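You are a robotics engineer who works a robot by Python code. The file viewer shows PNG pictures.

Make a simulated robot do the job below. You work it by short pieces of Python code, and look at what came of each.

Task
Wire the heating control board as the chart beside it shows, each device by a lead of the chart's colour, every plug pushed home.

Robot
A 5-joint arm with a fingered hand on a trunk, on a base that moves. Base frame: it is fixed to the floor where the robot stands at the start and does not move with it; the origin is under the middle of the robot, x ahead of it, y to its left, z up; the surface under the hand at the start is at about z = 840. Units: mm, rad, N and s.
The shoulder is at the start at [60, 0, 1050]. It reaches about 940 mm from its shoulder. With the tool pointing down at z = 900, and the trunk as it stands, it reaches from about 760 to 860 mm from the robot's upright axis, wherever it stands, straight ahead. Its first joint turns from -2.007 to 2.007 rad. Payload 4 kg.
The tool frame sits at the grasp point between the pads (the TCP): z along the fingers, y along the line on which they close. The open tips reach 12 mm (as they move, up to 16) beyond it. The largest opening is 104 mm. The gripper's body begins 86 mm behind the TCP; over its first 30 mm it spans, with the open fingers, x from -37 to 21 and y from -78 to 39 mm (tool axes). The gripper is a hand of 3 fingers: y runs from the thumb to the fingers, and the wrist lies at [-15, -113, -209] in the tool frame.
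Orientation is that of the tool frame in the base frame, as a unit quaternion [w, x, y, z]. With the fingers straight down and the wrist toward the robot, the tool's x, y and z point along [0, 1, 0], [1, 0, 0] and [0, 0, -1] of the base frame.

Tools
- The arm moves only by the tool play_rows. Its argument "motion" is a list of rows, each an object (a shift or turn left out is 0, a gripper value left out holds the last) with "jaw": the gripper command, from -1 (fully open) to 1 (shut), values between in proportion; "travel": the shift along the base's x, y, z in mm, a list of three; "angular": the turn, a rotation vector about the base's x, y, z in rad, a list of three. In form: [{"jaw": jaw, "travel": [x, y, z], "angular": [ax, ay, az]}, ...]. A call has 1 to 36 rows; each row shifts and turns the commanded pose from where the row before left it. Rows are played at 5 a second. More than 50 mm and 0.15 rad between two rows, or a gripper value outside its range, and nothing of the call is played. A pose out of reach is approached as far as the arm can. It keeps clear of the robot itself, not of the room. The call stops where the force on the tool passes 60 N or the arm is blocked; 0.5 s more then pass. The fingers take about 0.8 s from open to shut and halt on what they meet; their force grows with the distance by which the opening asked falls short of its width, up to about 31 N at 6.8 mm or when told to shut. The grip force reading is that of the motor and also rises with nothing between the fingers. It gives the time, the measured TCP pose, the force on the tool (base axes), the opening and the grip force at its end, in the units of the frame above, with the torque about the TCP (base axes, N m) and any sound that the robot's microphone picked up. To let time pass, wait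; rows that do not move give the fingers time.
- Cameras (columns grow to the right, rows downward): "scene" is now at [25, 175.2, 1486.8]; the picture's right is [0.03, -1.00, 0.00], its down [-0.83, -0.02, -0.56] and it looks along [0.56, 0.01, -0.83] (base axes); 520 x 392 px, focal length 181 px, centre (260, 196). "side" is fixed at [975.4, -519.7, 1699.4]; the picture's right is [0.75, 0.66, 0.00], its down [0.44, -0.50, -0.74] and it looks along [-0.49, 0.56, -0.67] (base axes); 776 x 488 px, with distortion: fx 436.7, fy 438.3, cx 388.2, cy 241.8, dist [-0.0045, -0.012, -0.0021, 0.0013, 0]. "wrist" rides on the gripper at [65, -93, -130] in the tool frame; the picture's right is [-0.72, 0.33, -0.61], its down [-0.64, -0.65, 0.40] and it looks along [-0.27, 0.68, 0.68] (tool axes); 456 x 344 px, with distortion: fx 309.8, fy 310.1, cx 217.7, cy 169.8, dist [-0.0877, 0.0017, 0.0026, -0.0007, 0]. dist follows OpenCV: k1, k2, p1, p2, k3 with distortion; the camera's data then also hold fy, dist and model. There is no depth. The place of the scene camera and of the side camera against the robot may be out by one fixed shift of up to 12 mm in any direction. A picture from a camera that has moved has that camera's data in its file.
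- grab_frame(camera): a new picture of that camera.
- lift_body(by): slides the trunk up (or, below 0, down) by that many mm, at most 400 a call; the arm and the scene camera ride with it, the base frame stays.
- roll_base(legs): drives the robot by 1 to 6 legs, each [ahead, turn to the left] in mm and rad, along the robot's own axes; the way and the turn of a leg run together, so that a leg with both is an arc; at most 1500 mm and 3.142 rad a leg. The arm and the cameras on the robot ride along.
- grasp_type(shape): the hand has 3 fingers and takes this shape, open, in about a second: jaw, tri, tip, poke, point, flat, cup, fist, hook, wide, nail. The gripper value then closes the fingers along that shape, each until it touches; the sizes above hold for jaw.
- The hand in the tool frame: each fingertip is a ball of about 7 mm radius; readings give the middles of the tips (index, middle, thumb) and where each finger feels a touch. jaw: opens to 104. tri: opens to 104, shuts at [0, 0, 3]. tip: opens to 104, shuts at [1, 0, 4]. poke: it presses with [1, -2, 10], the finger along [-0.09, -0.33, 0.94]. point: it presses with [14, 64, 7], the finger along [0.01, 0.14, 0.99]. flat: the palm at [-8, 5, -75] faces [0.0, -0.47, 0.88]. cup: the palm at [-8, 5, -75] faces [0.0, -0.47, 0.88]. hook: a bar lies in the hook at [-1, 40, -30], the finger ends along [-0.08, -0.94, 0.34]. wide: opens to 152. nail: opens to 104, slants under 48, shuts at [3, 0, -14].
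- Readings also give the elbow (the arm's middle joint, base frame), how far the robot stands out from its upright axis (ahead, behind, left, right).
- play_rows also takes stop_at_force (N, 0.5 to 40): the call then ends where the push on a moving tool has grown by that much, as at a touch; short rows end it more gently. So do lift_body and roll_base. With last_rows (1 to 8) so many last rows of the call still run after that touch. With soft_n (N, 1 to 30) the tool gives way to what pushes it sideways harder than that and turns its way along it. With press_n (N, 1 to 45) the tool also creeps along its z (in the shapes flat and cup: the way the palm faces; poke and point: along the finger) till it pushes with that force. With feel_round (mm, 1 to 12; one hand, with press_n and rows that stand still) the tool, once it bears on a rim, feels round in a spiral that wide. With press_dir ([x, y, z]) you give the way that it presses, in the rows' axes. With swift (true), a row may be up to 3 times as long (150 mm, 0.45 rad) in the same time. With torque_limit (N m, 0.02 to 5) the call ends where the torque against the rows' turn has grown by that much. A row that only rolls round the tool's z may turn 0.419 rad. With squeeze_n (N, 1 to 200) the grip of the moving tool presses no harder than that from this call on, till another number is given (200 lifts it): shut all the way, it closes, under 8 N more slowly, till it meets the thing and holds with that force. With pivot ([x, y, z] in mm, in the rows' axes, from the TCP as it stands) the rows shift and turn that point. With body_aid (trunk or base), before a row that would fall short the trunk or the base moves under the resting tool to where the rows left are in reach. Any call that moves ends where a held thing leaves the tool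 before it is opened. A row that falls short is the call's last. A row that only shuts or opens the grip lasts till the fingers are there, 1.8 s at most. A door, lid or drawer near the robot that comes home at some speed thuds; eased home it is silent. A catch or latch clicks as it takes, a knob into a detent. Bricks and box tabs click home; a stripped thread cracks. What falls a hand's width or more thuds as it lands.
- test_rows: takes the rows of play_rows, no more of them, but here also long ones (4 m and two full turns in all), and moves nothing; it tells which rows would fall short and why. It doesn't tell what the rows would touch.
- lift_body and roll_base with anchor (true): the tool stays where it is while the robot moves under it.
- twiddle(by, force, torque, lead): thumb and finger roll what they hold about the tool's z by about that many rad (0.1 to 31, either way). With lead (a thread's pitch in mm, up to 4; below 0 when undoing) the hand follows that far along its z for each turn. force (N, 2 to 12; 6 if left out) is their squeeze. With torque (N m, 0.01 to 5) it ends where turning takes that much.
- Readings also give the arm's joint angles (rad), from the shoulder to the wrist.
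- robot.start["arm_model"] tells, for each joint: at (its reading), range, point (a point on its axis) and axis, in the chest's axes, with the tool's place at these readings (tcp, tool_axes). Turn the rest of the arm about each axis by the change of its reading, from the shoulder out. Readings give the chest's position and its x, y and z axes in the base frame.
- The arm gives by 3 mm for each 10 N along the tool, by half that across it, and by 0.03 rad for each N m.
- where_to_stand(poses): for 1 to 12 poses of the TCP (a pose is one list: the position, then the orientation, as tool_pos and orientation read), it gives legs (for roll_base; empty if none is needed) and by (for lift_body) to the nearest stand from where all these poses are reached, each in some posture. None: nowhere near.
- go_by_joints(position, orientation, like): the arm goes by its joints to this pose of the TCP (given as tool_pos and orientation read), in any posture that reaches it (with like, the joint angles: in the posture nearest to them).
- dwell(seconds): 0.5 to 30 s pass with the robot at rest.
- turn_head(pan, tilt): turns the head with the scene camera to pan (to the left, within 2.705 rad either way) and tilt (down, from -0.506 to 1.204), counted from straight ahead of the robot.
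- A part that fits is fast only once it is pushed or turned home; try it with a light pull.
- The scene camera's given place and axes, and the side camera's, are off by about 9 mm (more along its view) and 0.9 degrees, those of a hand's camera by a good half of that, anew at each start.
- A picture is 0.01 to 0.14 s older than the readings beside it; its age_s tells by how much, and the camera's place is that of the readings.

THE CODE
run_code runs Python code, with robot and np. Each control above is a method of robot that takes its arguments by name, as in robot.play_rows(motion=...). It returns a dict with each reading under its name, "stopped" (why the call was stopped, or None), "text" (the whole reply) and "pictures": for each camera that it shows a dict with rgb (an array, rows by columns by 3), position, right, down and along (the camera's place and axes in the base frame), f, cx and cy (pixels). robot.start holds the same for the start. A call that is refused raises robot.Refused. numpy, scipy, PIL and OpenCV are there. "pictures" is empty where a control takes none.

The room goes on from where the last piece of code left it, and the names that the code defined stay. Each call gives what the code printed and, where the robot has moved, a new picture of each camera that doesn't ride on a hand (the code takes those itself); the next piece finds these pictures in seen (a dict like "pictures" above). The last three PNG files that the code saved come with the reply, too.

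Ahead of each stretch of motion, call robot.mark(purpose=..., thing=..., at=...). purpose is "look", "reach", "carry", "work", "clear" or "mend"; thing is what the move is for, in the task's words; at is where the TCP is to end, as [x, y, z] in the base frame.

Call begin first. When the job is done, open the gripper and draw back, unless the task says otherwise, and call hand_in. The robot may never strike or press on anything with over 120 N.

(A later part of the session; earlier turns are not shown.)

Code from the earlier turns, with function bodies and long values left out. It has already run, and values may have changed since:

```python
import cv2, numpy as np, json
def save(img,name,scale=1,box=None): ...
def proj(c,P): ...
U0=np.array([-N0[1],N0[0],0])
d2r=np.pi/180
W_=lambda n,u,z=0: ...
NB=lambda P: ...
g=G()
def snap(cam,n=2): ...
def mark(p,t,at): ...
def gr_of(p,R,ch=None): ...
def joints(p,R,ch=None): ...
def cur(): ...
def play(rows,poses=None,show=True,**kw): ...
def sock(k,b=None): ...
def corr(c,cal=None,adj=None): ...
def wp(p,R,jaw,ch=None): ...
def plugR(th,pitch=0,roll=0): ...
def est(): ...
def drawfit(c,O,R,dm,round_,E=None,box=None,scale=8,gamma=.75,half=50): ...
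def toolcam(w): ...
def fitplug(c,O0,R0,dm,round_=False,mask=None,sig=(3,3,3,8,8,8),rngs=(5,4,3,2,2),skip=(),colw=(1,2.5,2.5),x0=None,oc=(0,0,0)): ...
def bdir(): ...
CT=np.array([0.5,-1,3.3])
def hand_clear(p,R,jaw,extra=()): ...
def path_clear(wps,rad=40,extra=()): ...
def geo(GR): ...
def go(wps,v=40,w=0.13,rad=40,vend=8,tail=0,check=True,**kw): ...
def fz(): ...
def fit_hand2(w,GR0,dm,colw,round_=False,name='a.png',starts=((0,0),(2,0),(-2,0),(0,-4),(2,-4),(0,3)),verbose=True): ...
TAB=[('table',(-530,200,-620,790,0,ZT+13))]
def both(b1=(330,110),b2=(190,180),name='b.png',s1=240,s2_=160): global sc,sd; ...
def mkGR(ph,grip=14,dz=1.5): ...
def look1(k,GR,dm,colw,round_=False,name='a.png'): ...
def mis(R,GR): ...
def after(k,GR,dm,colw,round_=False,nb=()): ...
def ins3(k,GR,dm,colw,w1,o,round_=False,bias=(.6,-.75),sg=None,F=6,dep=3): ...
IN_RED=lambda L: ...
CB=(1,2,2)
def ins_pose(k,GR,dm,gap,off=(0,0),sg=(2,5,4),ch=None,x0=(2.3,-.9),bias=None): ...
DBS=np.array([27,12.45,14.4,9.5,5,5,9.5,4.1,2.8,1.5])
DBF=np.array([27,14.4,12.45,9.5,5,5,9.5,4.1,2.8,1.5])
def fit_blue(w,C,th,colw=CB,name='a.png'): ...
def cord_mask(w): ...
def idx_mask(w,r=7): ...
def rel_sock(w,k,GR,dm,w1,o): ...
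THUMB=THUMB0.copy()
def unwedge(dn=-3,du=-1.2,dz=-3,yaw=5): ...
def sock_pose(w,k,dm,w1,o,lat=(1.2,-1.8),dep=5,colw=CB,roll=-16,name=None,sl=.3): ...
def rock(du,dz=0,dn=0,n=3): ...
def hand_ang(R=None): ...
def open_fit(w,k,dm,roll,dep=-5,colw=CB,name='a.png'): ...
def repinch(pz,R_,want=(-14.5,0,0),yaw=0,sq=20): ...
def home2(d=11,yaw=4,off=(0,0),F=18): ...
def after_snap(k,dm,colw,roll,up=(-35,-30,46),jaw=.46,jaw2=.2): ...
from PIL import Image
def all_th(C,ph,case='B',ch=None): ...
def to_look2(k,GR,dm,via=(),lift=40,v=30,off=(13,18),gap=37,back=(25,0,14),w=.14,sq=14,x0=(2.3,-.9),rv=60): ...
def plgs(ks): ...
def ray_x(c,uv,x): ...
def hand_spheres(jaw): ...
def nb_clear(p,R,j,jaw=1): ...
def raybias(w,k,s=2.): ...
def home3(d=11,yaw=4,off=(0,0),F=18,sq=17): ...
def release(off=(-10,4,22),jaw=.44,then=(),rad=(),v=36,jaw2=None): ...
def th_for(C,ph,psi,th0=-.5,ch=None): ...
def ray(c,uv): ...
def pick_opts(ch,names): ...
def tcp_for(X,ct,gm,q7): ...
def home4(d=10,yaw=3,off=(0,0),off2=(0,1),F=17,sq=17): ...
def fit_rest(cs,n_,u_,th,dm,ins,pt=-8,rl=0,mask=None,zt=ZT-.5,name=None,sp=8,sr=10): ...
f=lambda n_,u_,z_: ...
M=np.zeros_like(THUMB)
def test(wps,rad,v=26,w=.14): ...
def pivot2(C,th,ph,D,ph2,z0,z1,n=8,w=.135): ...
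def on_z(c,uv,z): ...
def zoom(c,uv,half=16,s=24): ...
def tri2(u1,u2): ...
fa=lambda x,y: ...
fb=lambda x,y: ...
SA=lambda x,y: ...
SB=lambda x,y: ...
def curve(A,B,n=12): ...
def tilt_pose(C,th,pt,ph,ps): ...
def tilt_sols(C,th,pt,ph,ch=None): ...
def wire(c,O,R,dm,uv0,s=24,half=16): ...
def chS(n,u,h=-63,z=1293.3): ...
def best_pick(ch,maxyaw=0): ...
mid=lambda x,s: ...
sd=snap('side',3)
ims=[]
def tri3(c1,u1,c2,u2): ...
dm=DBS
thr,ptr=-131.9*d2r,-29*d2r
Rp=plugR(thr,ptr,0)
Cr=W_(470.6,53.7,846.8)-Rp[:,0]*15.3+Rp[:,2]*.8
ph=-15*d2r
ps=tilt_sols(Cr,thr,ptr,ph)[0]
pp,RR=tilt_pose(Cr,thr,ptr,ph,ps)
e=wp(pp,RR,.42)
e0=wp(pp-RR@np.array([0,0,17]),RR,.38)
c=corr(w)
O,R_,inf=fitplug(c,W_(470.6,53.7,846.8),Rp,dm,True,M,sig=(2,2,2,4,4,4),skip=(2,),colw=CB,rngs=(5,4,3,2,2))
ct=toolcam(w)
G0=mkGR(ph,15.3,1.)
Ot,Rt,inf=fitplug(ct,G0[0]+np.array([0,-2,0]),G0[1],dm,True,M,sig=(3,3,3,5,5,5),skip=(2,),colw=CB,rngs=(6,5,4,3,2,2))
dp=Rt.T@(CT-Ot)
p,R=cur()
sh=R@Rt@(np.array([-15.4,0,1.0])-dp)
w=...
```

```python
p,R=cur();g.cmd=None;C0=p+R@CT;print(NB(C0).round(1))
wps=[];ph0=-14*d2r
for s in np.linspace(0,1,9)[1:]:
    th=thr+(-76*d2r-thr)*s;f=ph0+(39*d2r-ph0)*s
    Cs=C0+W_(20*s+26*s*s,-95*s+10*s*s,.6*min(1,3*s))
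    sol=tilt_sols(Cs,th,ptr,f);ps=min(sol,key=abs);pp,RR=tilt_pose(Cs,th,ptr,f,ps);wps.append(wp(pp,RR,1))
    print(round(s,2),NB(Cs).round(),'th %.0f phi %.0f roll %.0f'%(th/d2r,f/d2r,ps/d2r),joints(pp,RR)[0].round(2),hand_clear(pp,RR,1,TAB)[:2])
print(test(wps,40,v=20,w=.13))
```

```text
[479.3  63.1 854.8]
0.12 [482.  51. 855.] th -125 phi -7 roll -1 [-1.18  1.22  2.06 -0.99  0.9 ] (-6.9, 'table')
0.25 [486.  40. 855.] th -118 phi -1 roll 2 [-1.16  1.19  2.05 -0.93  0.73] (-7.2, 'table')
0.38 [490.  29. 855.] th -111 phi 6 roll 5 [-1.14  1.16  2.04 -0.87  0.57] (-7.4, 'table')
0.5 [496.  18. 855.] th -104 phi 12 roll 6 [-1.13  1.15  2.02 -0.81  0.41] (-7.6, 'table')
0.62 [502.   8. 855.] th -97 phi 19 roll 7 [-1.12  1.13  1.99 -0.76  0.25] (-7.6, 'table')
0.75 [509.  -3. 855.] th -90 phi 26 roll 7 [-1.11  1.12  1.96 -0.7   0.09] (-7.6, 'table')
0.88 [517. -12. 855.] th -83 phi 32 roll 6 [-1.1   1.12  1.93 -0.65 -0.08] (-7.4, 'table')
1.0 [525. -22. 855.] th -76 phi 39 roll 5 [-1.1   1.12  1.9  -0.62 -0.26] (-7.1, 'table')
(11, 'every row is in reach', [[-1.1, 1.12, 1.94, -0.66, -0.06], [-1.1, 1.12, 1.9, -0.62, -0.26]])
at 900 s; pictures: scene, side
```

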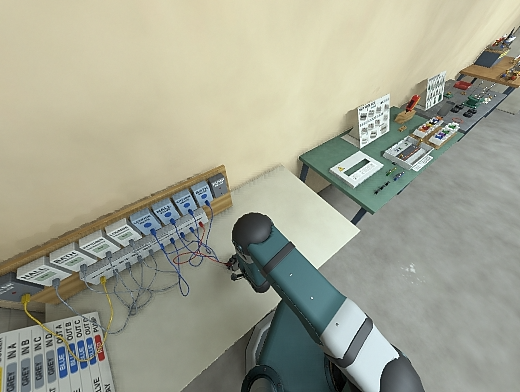

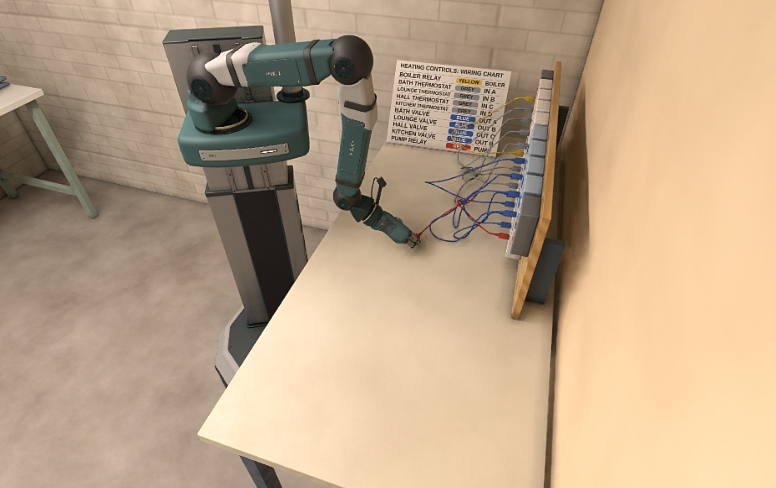

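```python
mark('carry',g.thing,wps[-1][0]);go(wps,v=18,w=.12,vend=5)
print(g.r['fingertips'])
w=snap('wrist',1);GR=fit_hand2(w,mkGR(36*d2r,15.3,0),dm,CB,True,starts=((0,0),(2,0),(-2,0),(0,-6),(0,-12),(0,5)))
save(w['rgb'],'b.png',2)
```

```text
t 902.8 stop: None | tcp nuz [524.6 -21.9 859.3] F nuz [ 0.1  0.6 -0.3] w 9.6 gf 10.5 | base [ -33.7   27.5 1292.3] -62.9 q [-1.096  1.121  1.902 -0.614 -0.265]
   >> touch: [[1.0, 7.6, 3.5], -, [0.2, -4.3, 3.3]] | joints allow a turn about the tool's z of: [0.0, 0.0]
   err nuz [-1.4 -0.3  0.5] rot [-0.28  0.27  0.09]
[[1.0, 12.3, 4.2], [-7.4, -1.8, -59.0], [1.1, -11.3, 2.7]]
pinch in plug [-14.5  -0.1  -1.6] phi 7.0 yaw 6.2 roll -0.9 rms 0.41 n 49 scores [np.float64(0.77), np.float64(0.32), np.float64(0.32), np.float64(0.31), np.float64(0.29), np.float64(0.26)] tips [[-23.1, 3.1, 4.7], [-19.5, 0.6, 17.5], [-19.0, -0.3, 20.9]]
at 903 s; pictures: scene, side, a.png, b.png
```

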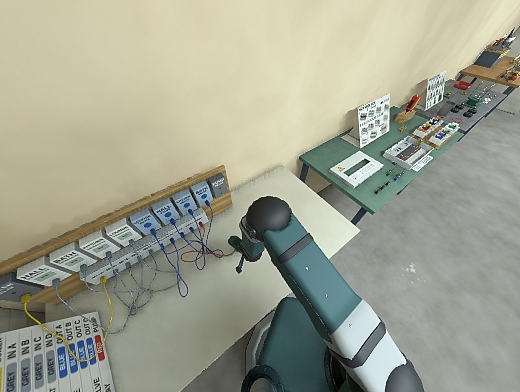

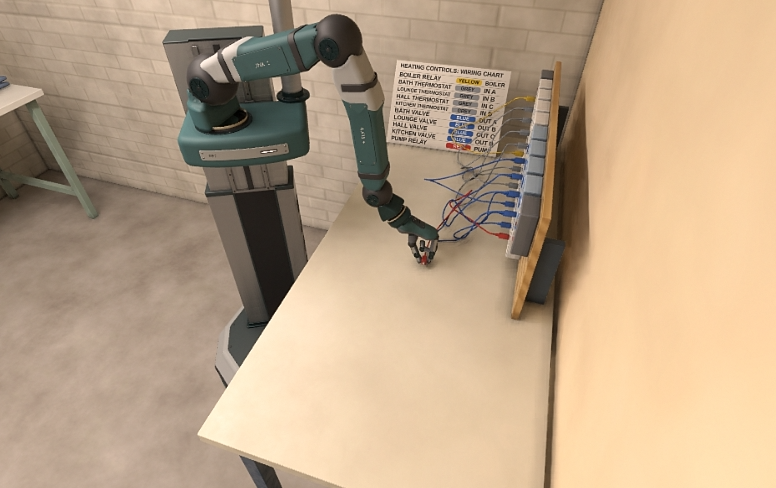

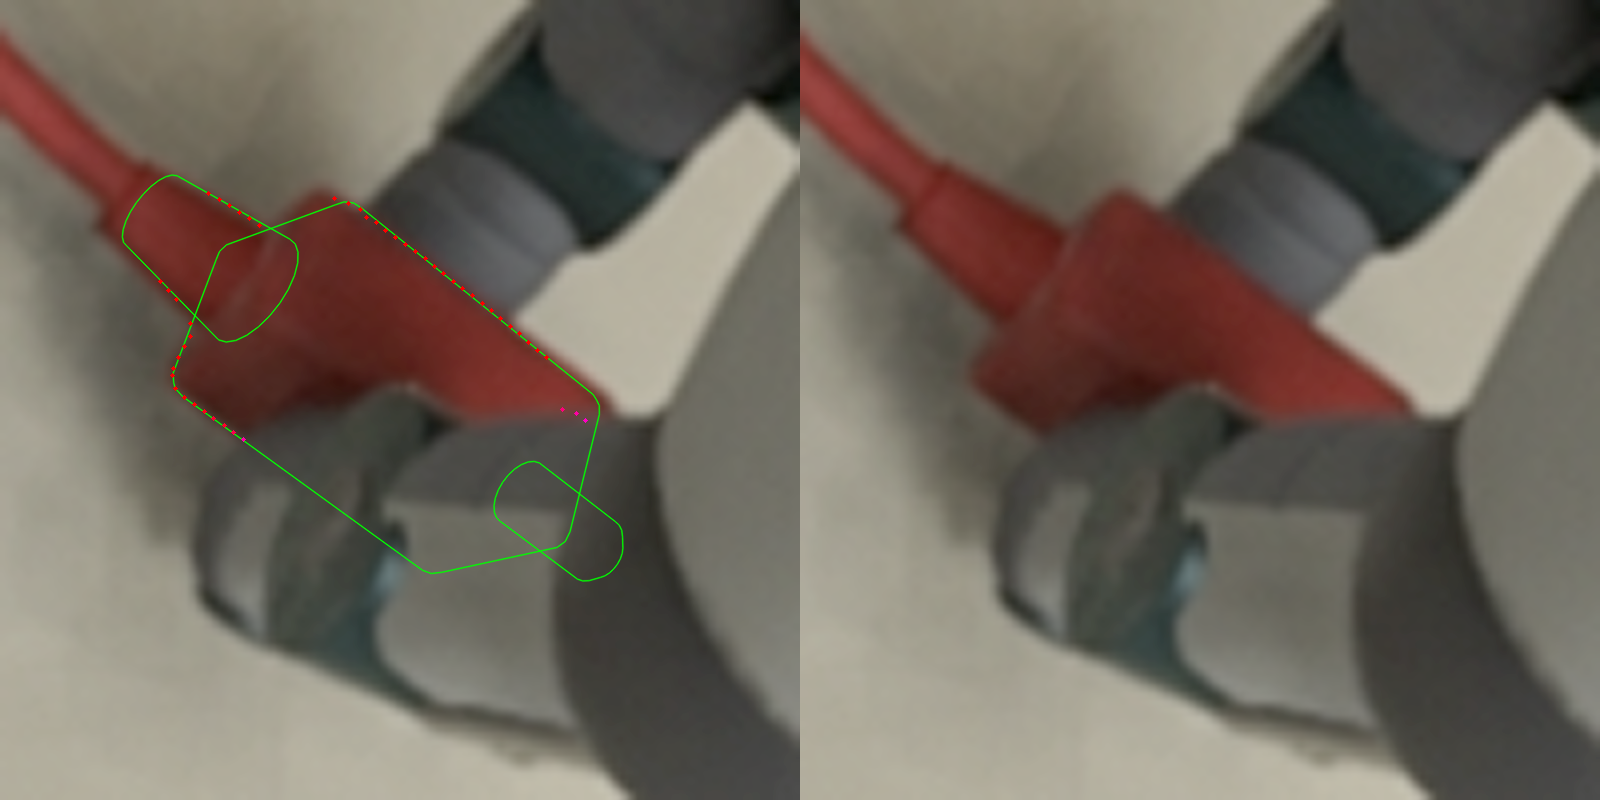

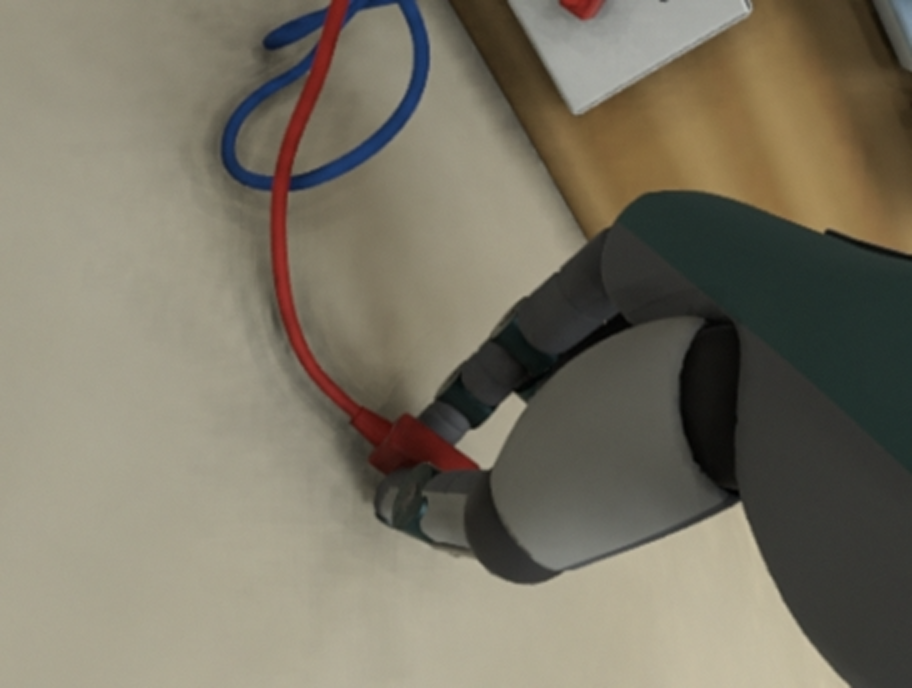

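```python
GR=fit_hand2(w,mkGR(-6*d2r,15.3,0),dm,CB,True,name=None)
p,R=cur();C=p+R@CT;print(NB(C).round(1))
t_=pivot2(C,-76*d2r,10*d2r,W_(34,-12,0),46*d2r,12.0,7.9)
print(g.r['fingertips'],t_/d2r)
w=snap('wrist',1);GR=fit_hand2(w,mkGR(34*d2r,15.3,0),dm,CB,True,starts=((0,0),(2,0),(-2,0),(0,-6),(0,-12),(0,6)))
save(w['rgb'],'b.png',2)
```

```text
pinch in plug [-14.9  -0.3  -1.6] phi -5.9 yaw -1.1 roll 0.7 rms 0.10 n 70 scores [np.float64(0.91), np.float64(0.9), np.float64(0.9), np.float64(0.9), np.float64(0.9), np.float64(0.9)] tips [[-23.3, 0.1, -0.7], [-23.3, 0.1, -0.7], [-23.3, 0.0, -0.8]]
[523.9 -22.2 855.9]
t 905.4 stop: None | tcp nuz [556.1 -32.7 853.4] F nuz [-0.1  0.7  2.1] w 9.0 gf 11.1 | base [ -33.9   27.5 1292.4] -62.9 q [-1.127  1.257  1.852 -0.946 -1.044]
   >> touch: [[1.0, 7.2, 1.9], -, [1.1, -6.5, 2.2]] | joints allow a turn about the tool's z of: [0.0, 0.0]
   err nuz [-1.1 -0.6  1.8] rot [ 0.02  0.19 -0.02]
[[1.0, 9.9, 3.1], [-7.9, -3.6, -58.2], [1.7, -8.5, 1.8]] -44.62879075851769
pinch in plug [-14.5  -0.1  -1.5] phi 29.2 yaw -2.2 roll -1.2 rms 0.11 n 53 scores [np.float64(0.63), np.float64(0.63), np.float64(0.61), np.float64(0.61), np.float64(0.61), np.float64(0.6)] tips [[-20.5, -0.8, 12.6], [-20.2, -0.5, 12.9], [-19.7, 0.3, 13.3]]
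at 906 s; pictures: scene, side, a.png, b.png
```

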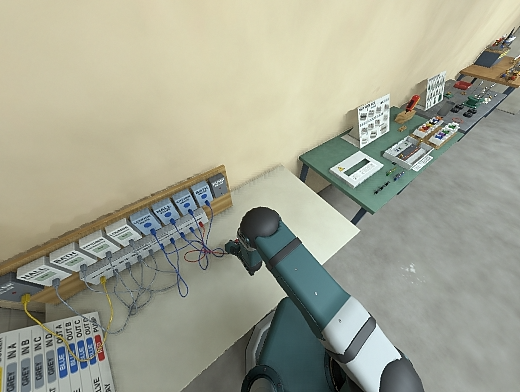

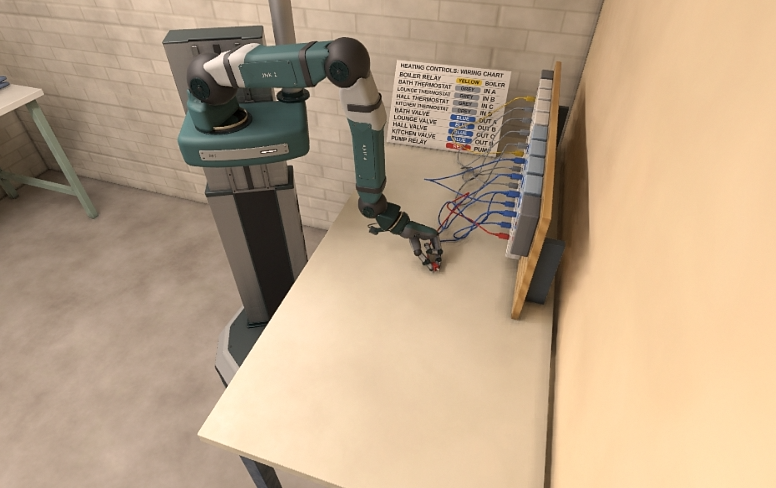

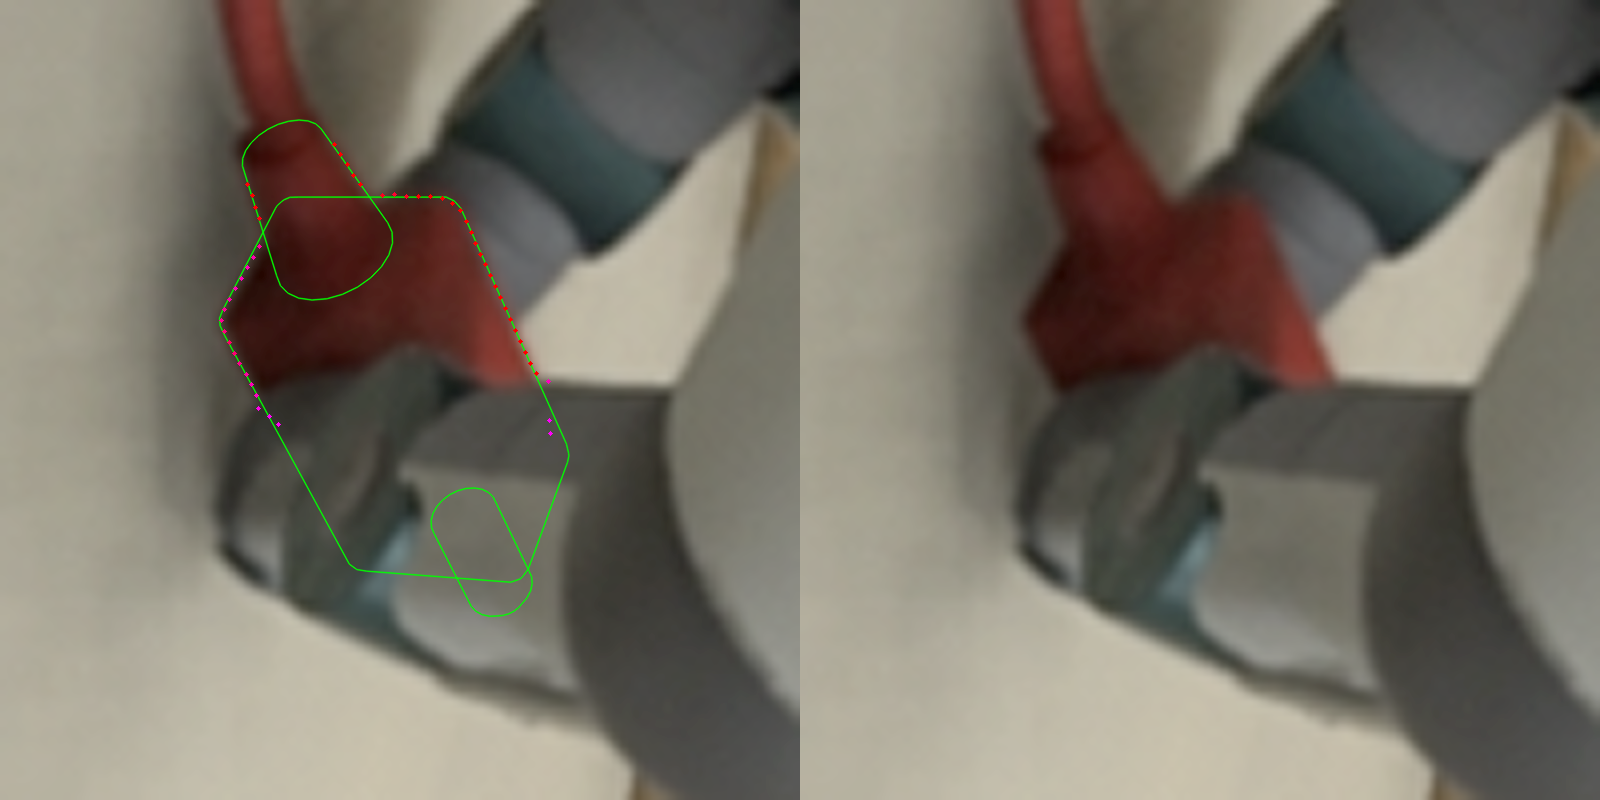

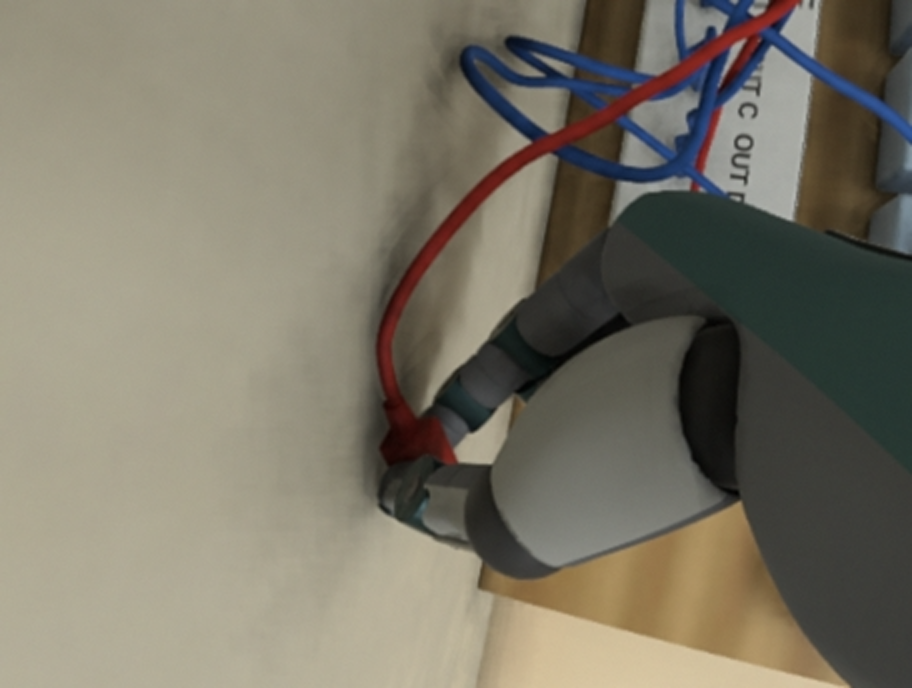

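```python
k='dPump'
for phd in (20,25,29,35):
    Gs=mkGR(phd*d2r,14.2,-1.5)
    p_,R_=ins_pose(k,Gs,dm,-10,(0,0),sg=(60,2,2));q,D=joints(p_,R_)
    H=hand_spheres(1);d=p_+H[:,:3]@R_.T-sock(k);cl=-d@bdir()-H[:,3];oth=[(round(cl[i]),H[i,:3].round().tolist(),round(d[i]@U0),round(d[i,2])) for i in np.argsort(cl)[:7]]
    print(phd,mis(R_,Gs).round(0),q.round(2),round(D),nb_clear(p_,R_,'dBathV'),hand_clear(p_,R_,1),'\n   ',oth,'cam',NB(p_+R_@np.array([69,-103,-141])).round())
```

```text
20 [-40.   1.   3.] [-1.08  1.19  0.79  0.88 -1.86] 669 (np.float64(19.0), array([-15.,  28., -59.]), 'dn 24 du -23 dz 29') (4.7, 'dev', array([  0., -12.,   3.])) 
    [(5, [0.0, -12.0, 3.0], -11, 7), (7, [-12.0, 29.0, -28.0], 42, 6), (8, [0.0, -14.0, -5.0], -8, 14), (8, [1.0, 11.0, 3.0], 7, -8), (9, [-11.0, 20.0, -31.0], 37, 13), (10, [1.0, 13.0, -1.0], 11, -7), (10, [-15.0, -65.0, -145.0], 39, 151)] cam [ 609.  -95. 1196.]
25 [-41.   1.   3.] [-1.08  1.12  0.95  0.73 -1.92] 652 (np.float64(17.5), array([-15.,  28., -59.]), 'dn 29 du -23 dz 27') (4.8, 'dev', array([  0., -12.,   3.])) 
    [(5, [0.0, -12.0, 3.0], -10, 7), (8, [1.0, 11.0, 3.0], 7, -9), (8, [0.0, -14.0, -5.0], -8, 13), (10, [1.0, 13.0, -1.0], 11, -7), (10, [-12.0, 29.0, -28.0], 42, 5), (12, [-11.0, 20.0, -31.0], 37, 12), (12, [1.0, -17.0, -12.0], -5, 20)] cam [ 600.  -99. 1188.]
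29 [-42.   1.   3.] [-1.08  1.08  1.05  0.62 -1.97] 638 (np.float64(18.7), array([-14.,  29., -44.]), 'dn 27 du -33 dz 15') (4.8, 'dev', array([  0., -12.,   3.])) 
    [(5, [0.0, -12.0, 3.0], -10, 7), (8, [1.0, 11.0, 3.0], 6, -9), (9, [0.0, -14.0, -5.0], -8, 13), (10, [1.0, 13.0, -1.0], 10, -8), (13, [-12.0, 29.0, -28.0], 42, 4), (13, [2.0, 16.0, -6.0], 14, -7), (13, [1.0, -17.0, -12.0], -5, 20)] cam [ 593. -102. 1182.]
35 [-45.   1.   3.] [-1.08  1.03  1.17  0.46 -2.05] 619 (np.float64(19.8), array([-15.,  28., -59.]), 'dn 40 du -25 dz 22') (4.9, 'dev', array([  0., -12.,   3.])) 
    [(5, [0.0, -12.0, 3.0], -10, 7), (8, [1.0, 11.0, 3.0], 6, -9), (10, [0.0, -14.0, -5.0], -8, 13), (11, [1.0, 13.0, -1.0], 10, -8), (13, [2.0, 16.0, -6.0], 14, -8), (14, [1.0, -17.0, -12.0], -5, 19), (16, [-12.0, 29.0, -28.0], 41, 2)] cam [ 584. -107. 1173.]
at 906 s; pictures: none, as the robot has not moved
```

```python
Gs=mkGR(27*d2r,14.5,-1.5);ct=toolcam(w)
for off in [(10,3),(5,8),(10,10),(0,0),(4,-4)]:
    pi_,Ri=ins_pose(k,Gs,dm,40,off,sg=(60,2,2));uv=proj(ct,Ri.T@(sock(k)-pi_))[0];print(off,uv.round(),THUMB[int(uv[1])-7:int(uv[1])+8,int(uv[0])-7:int(uv[0])+8].mean().round(2))
pi_,Ri=ins_pose(k,Gs,dm,40,(9,5),sg=(60,2,2));e=wp(pi_,Ri,1)
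p,R=est();gm,q7,_=gr_of(p,R)
mid=lambda x,s:(x,gm*(1-s)+e[1]*s,q7*(1-s)+e[2]*s,1)
wps=[mid(p+W_(2,-2,30),0.05),mid(W_(588,-66,955),.45),mid(W_(636,-80,1030),.85),e];rad=[15,40,30,10]
print(NB(pi_).round(1),mis(Ri,Gs).round(1),path_clear(wps,rad,TAB[:0]),test(wps,rad,v=20))
```

```text
(10, 3) [229. 302.] 0.8
(5, 8) [232. 292.] 1.0
(10, 10) [224. 294.] 1.0
(0, 0) [244. 296.] 1.0
(4, -4) [242. 304.] 0.8
[ 669.7  -71.1 1050.4] [-41.6   1.    3.5] (55.2, 'dev', array([  0., -12.,   3.])) (13, 'every row is in reach', [[-1.08, 0.86, 1.6, 0.19, -1.76], [-1.09, 0.93, 1.32, 0.52, -1.93]])
at 906 s; pictures: scene, side
```

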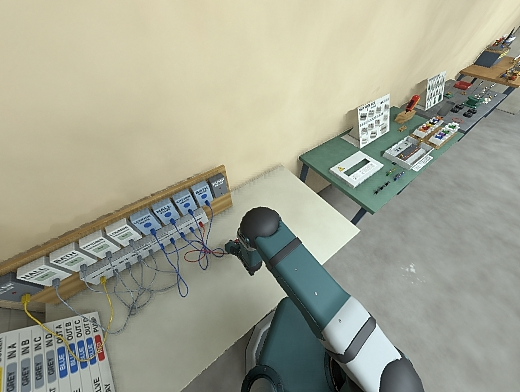

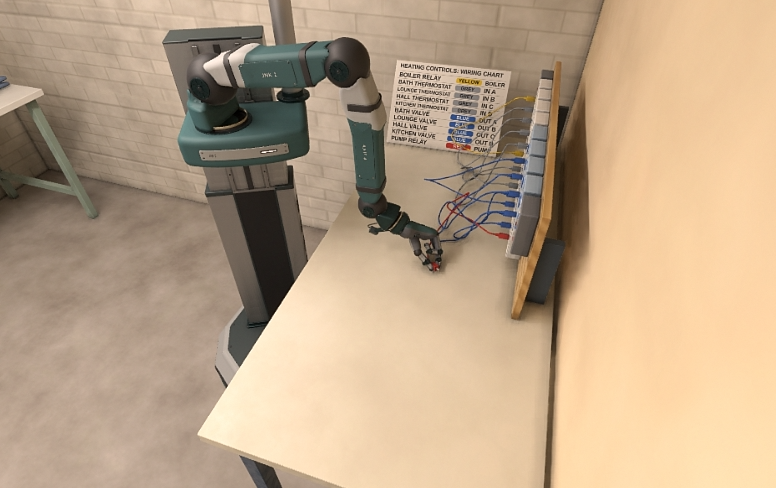

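```python
pi_,Ri=ins_pose(k,Gs,dm,40,(10,3),sg=(60,2,2));e=wp(pi_,Ri,1);wps[-1]=e
mark('carry',g.thing,pi_+bdir()*50)
go(wps,v=20,w=.12,rad=rad,vend=5)
w1,GR,o=look1(k,GR,dm,CB,True);g.w1=w1;print(o,raybias(w1,k));save(w1['rgb'],'b.png',2)
```

```text
t 908.8 stop: None | tcp nuz [ 668.9  -68.7 1047. ] F nuz [ 0.4 -0.9 -0.6] w 8.9 gf 10.8 | base [ -33.5   27.5 1292.3] -62.9 q [-1.091  0.934  1.328  0.51  -1.936]
   >> touch: [[2.0, 6.9, 3.3], -, [0.9, -5.3, 2.3]] | joints allow a turn about the tool's z of: [0.0, 0.0]
   err nuz [-0.8  1.3 -1.4] rot [-0.02 -0.1   0.18]
pinch in plug [-14.9  -0.   -1.5] phi 24.5 yaw -1.6 roll -2.8 rms 0.13 n 54 scores [np.float64(0.82), np.float64(0.81), np.float64(0.79)] tips [[-21.4, -0.5, 11.4], [-21.2, -0.2, 11.6], [-21.3, -0.3, 11.5]]
    dPump du 1.1 dz 2.3 area 26 size 6.0 x 5.8 True
  tip-model [-40.6  12.4   3.7] mis [-41.5   3.5   4.5]
[1.063 2.276] [ 0.07 -1.45]
at 909 s; pictures: scene, side, a.png, b.png
```

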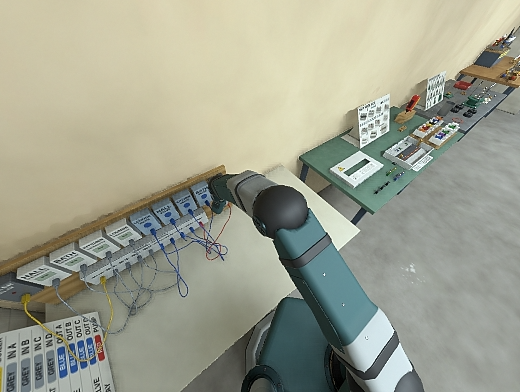

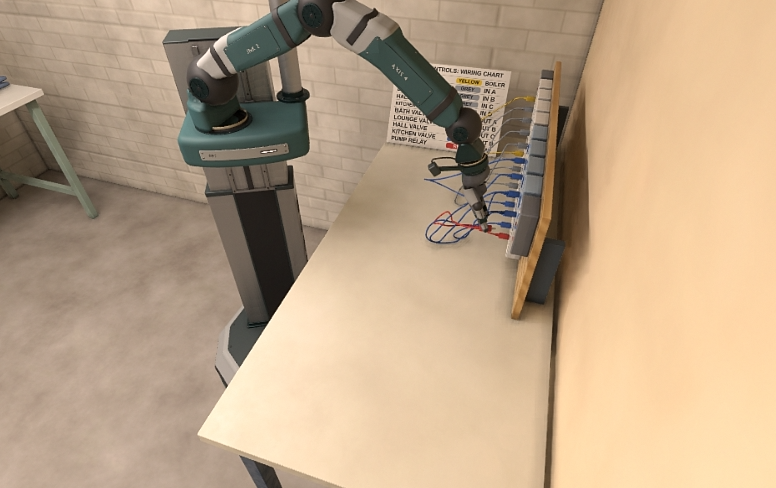

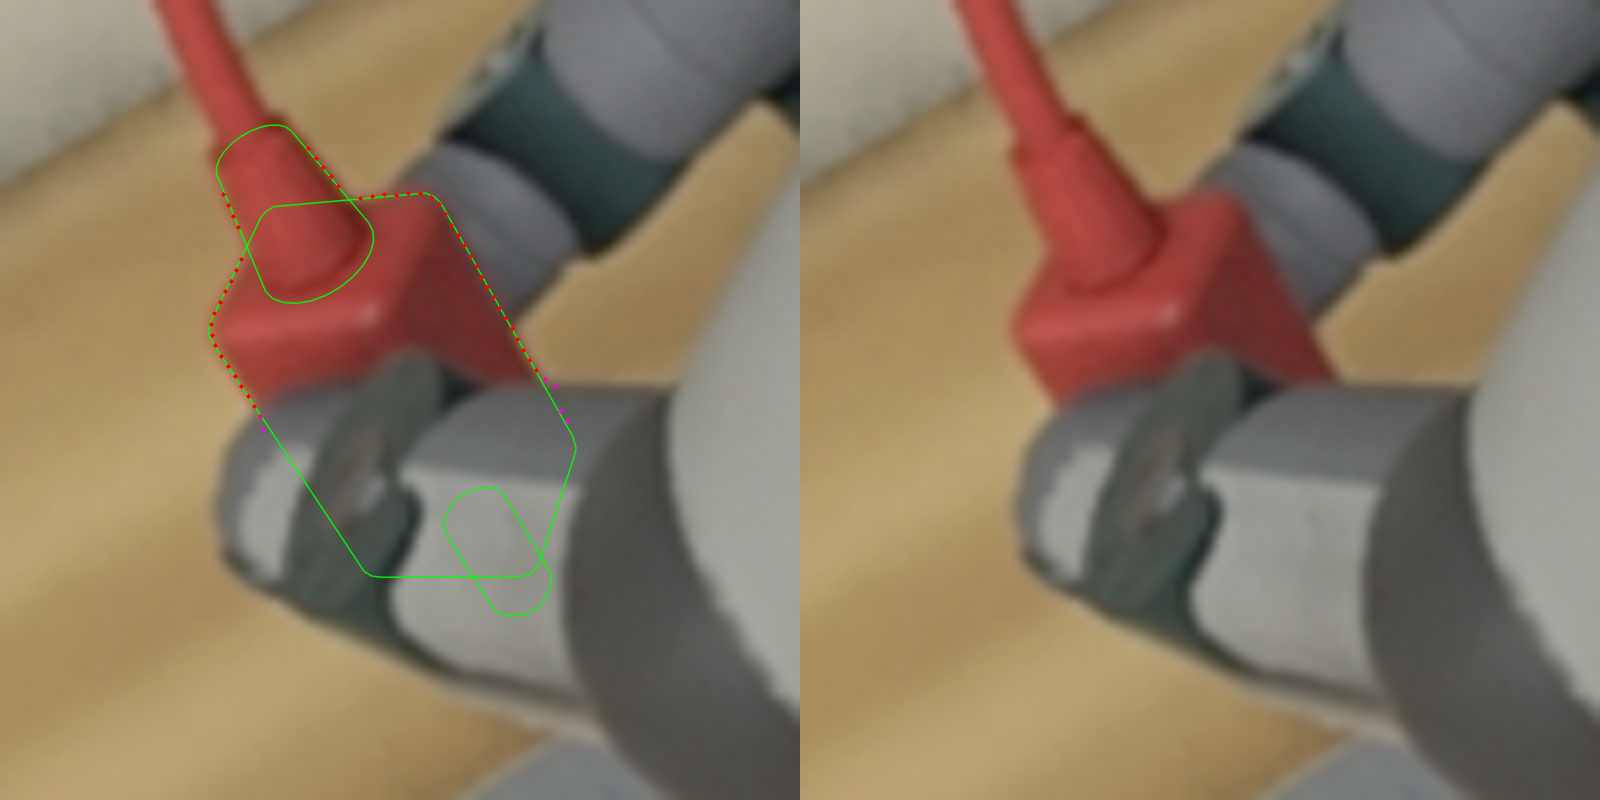

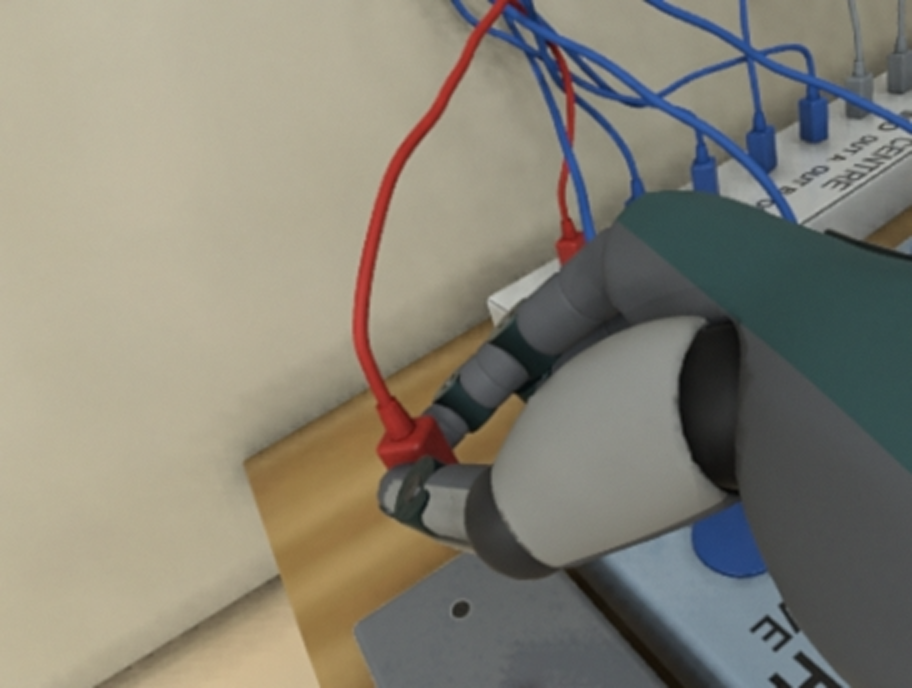

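```python
both(b1=(405,160),b2=(170,185),name='c.png',s1=115,s2_=95)
```

```text
at 910 s; pictures: c.png
```

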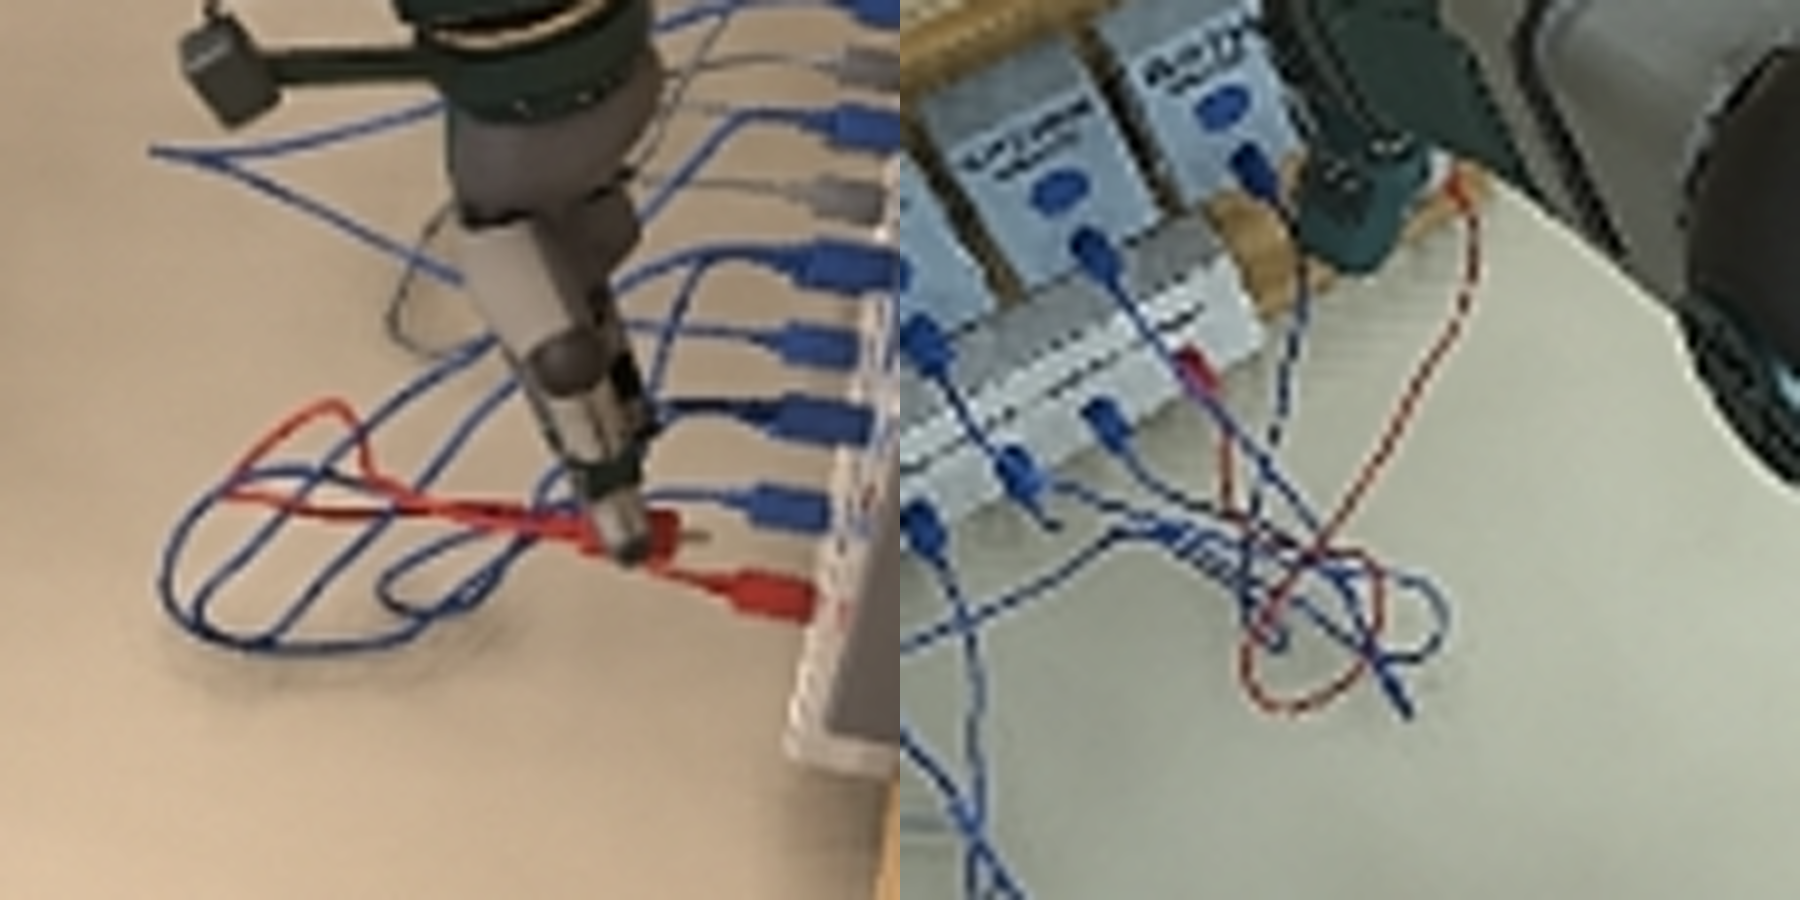

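```python
g.ab=(0,1.3,3.0)
ok=ins3(k,GR,dm,CB,w1,o,True,bias=(.2,-1.5))
if ok:
    GR=after(k,g.GR,dm,CB,True);rel_sock(g.w,k,GR,dm,w1,o)
```

```text
planned mis [-41.    1.3   3. ]
t 910.9 stop: None | tcp nuz [ 705.4  -80.5 1045. ] F nuz [-0.1 -0.2  0.3] w 8.9 gf 11.3 | base [ -33.6   27.5 1292.3] -62.9 q [-1.077  1.063  1.07   0.665 -1.915]
   >> touch: [[1.3, 7.4, 3.2], -, [0.9, -6.5, 1.6]] | joints allow a turn about the tool's z of: [0.0, 0.0]
   err nuz [ 1.7 -1.2 -0.9] rot [-0.04 -0.04  0.3 ]
pinch in plug [-15.2   0.   -0.9] phi 24.7 yaw -2.3 roll -2.6 rms 0.13 n 55 scores [np.float64(0.81), np.float64(0.79), np.float64(0.79)] tips [[-21.5, -1.0, 11.9], [-21.4, -0.7, 12.1], [-21.5, -0.8, 12.0]]
  align [ -0.75   0.     0.26 536.25] False tip-model [-3.8 -0.8  0.5] aim [1.3 0.8] need [2.1 0.3] mis [-41.    1.2   3.2]
t 912.9 stop: stopped in row 6: the force on the tool changed by as much as was asked; the commanded pose now lies on the row's line, as far along as the tool got | tcp nuz [ 714.2  -78.3 1044.9] F nuz [-0.6 -0.3 -0.4] w 7.9 gf 11.1 | base [ -33.7   27.4 1292.4] -62.9 q [-1.08   1.1    0.997  0.705 -1.911]
   >> touch: [[1.2, 6.7, 3.1], -, [0.9, -7.1, 2.9]] | joints allow a turn about the tool's z of: [0.0, 0.0] | stopped in row 6: the force on the tool changed by as much as was asked; the commanded pose now lies on the row's line, as far along as the tool got
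   err nuz [-10.2  -0.3  -1.3] rot [ 0.09  0.1  -0.1 ]
  rise 0.4 tip-socket [ 3.9  1.8 -0.2]
pinch in plug [-14.2  -0.   -0.9] phi 29.2 yaw -2.4 roll -0.4 rms 0.12 n 54 scores [np.float64(0.77), np.float64(0.76), np.float64(0.76), np.float64(0.76)] tips [[-19.9, -1.3, 13.8], [-20.1, -1.6, 13.6], [-20.0, -1.5, 13.7]]
tip-socket [ 3.3 -0.  -1.8] mis [-41.4  -2.3  -0.7] cam [ 5.4  0.5 -0.8] align [ -0.5    1.25   0.57 461.56] []
  depth 5.4 tip-sock [-0.  -4.4] q 0.57
at 913 s; pictures: scene, side, a.png, b.png
```

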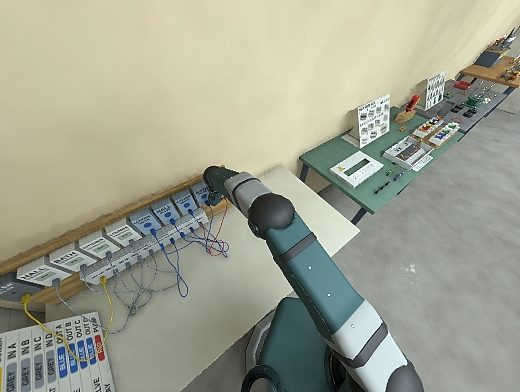

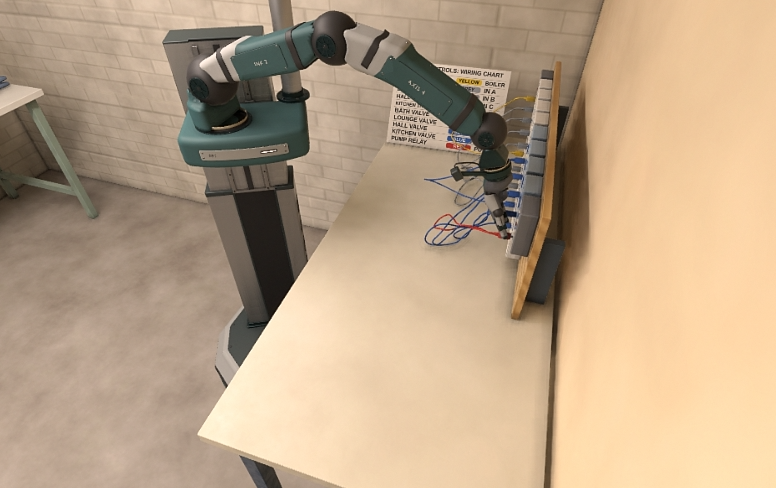

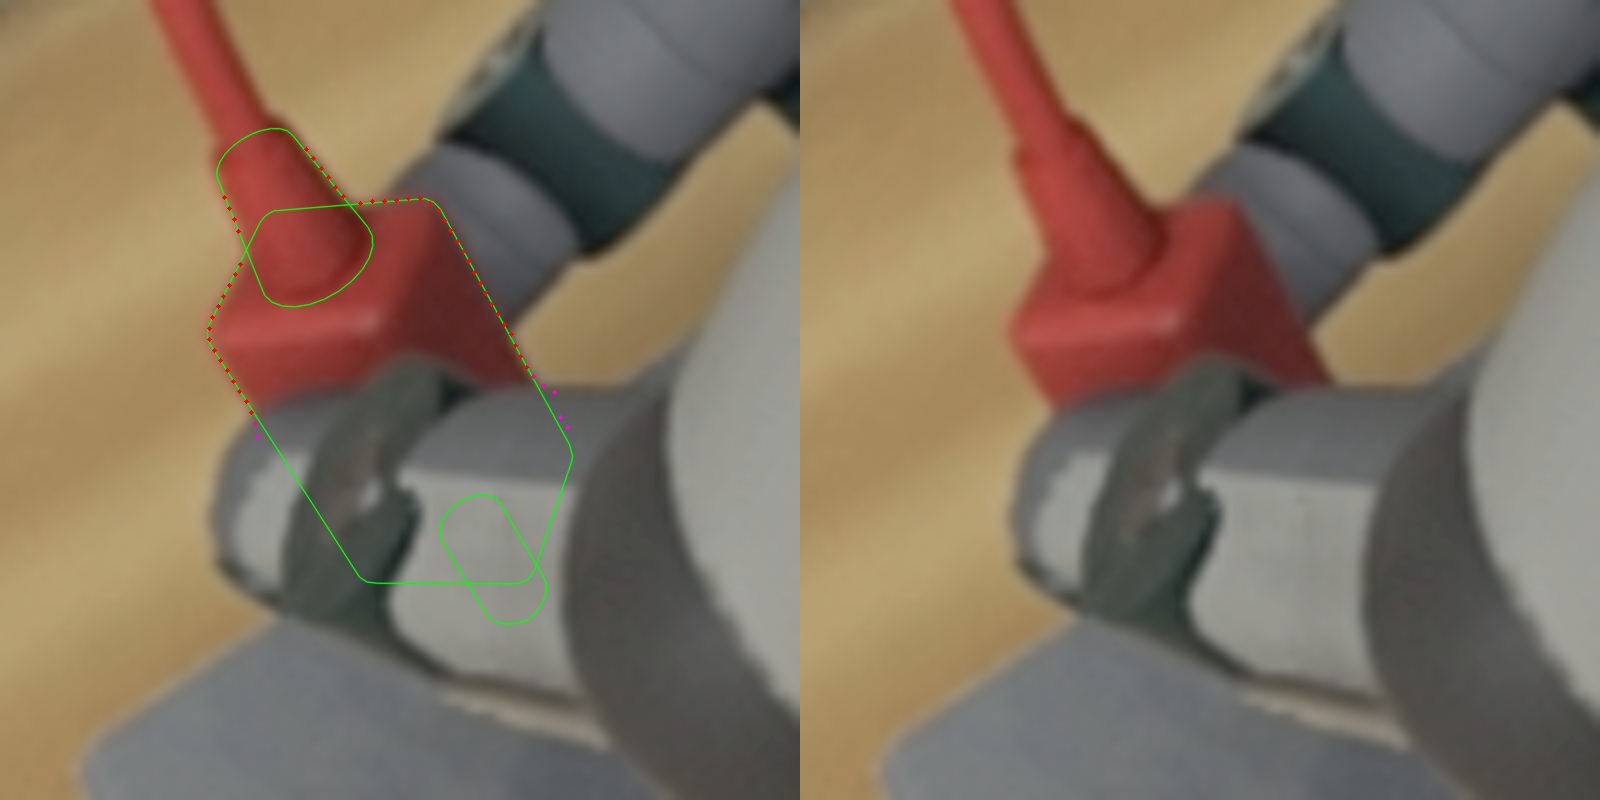

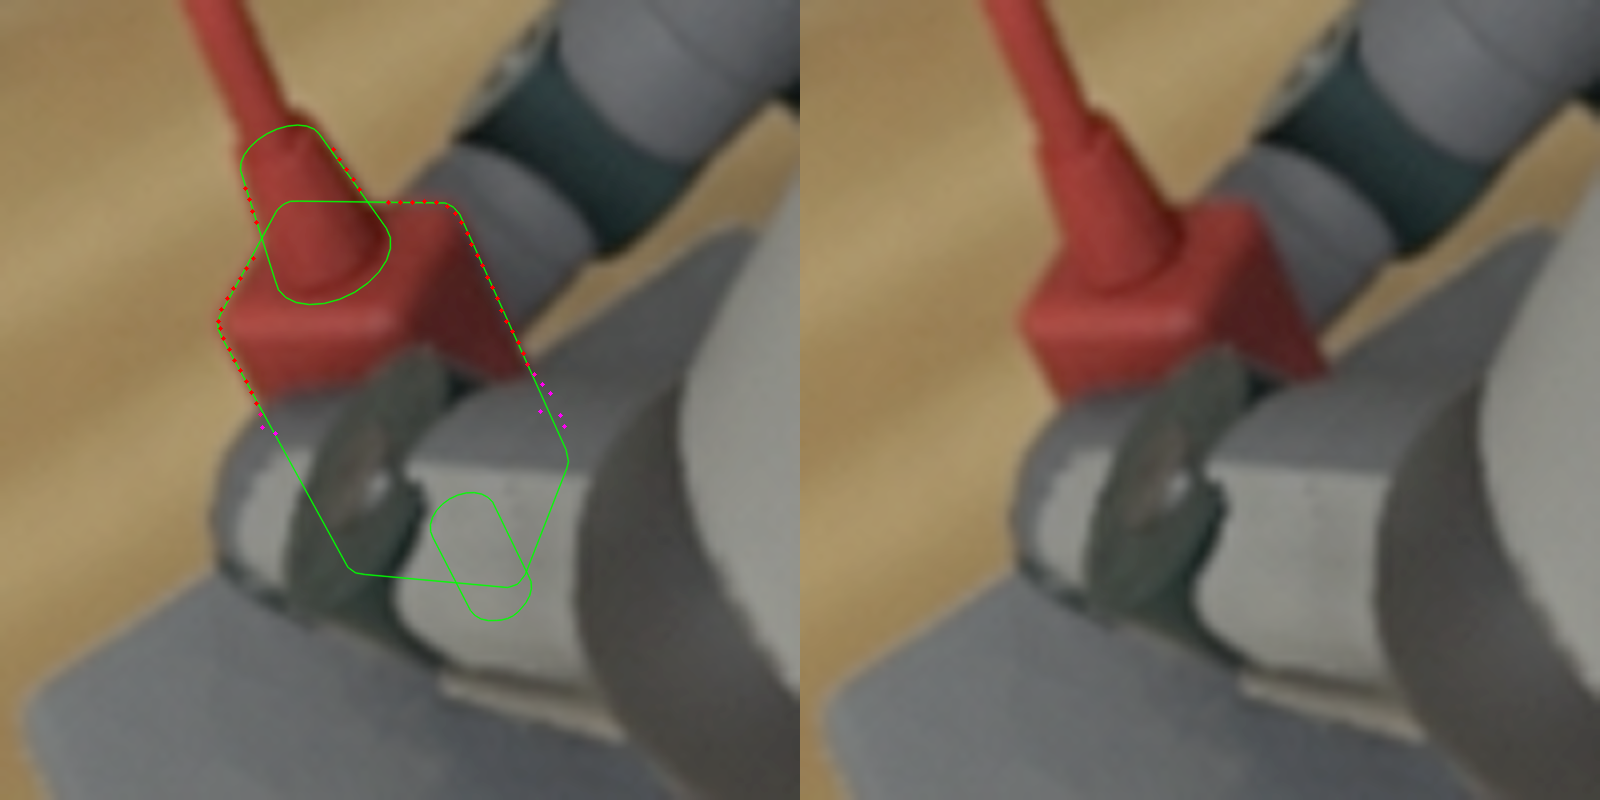

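```python
sn=home4(d=12,yaw=3,off=(.8,.4),off2=(.2,0));print(sn)
GR=after(k,GR,dm,CB,True);rel_sock(g.w,k,GR,dm,w1,o)
```

```text
turn roll,pitch,yaw [-1.1 -0.2  3. ]
t 914.4 stop: None | tcp nuz [ 722.4  -78.3 1046.4] F nuz [-10.2  -0.9  -0.3] w 7.8 gf 16.9 | base [ -34.2   27.2 1293.5] -62.9 q [-1.08   1.134  0.929  0.749 -1.965]
   >> touch: [[7.0, 7.4, 2.7], -, [4.8, -6.7, 3.5]] | joints allow a turn about the tool's z of: [0.0, 0.0] | heard: snap
   err nuz [-3.6 -0.8  1.1] rot [-0.03  0.22 -0.06]
   T [-0.07   0.064 -0.08 ] [[7.2, 7.3, 3.2], [-8.1, -3.2, -58.3], [4.6, -8.7, 3.3]]
True
pinch in plug [-13.5  -0.1  -2. ] phi 31.9 yaw -3.1 roll -1.8 rms 0.16 n 58 scores [np.float64(0.71), np.float64(0.36), np.float64(0.36), np.float64(0.35)] tips [[-14.7, -1.6, 13.6], [-18.8, -1.4, 16.2], [-19.5, -0.8, 16.3]]
tip-socket [ 7.  -0.9 -1.7] mis [-44.2  -3.9   0.6] cam [ 7.8  0.6 -1.1] align [ -0.5    0.     0.63 446.44] []
  depth 7.8 tip-sock [ 0.1 -3.4] q 0.63
at 915 s; pictures: scene, side, b.png
```

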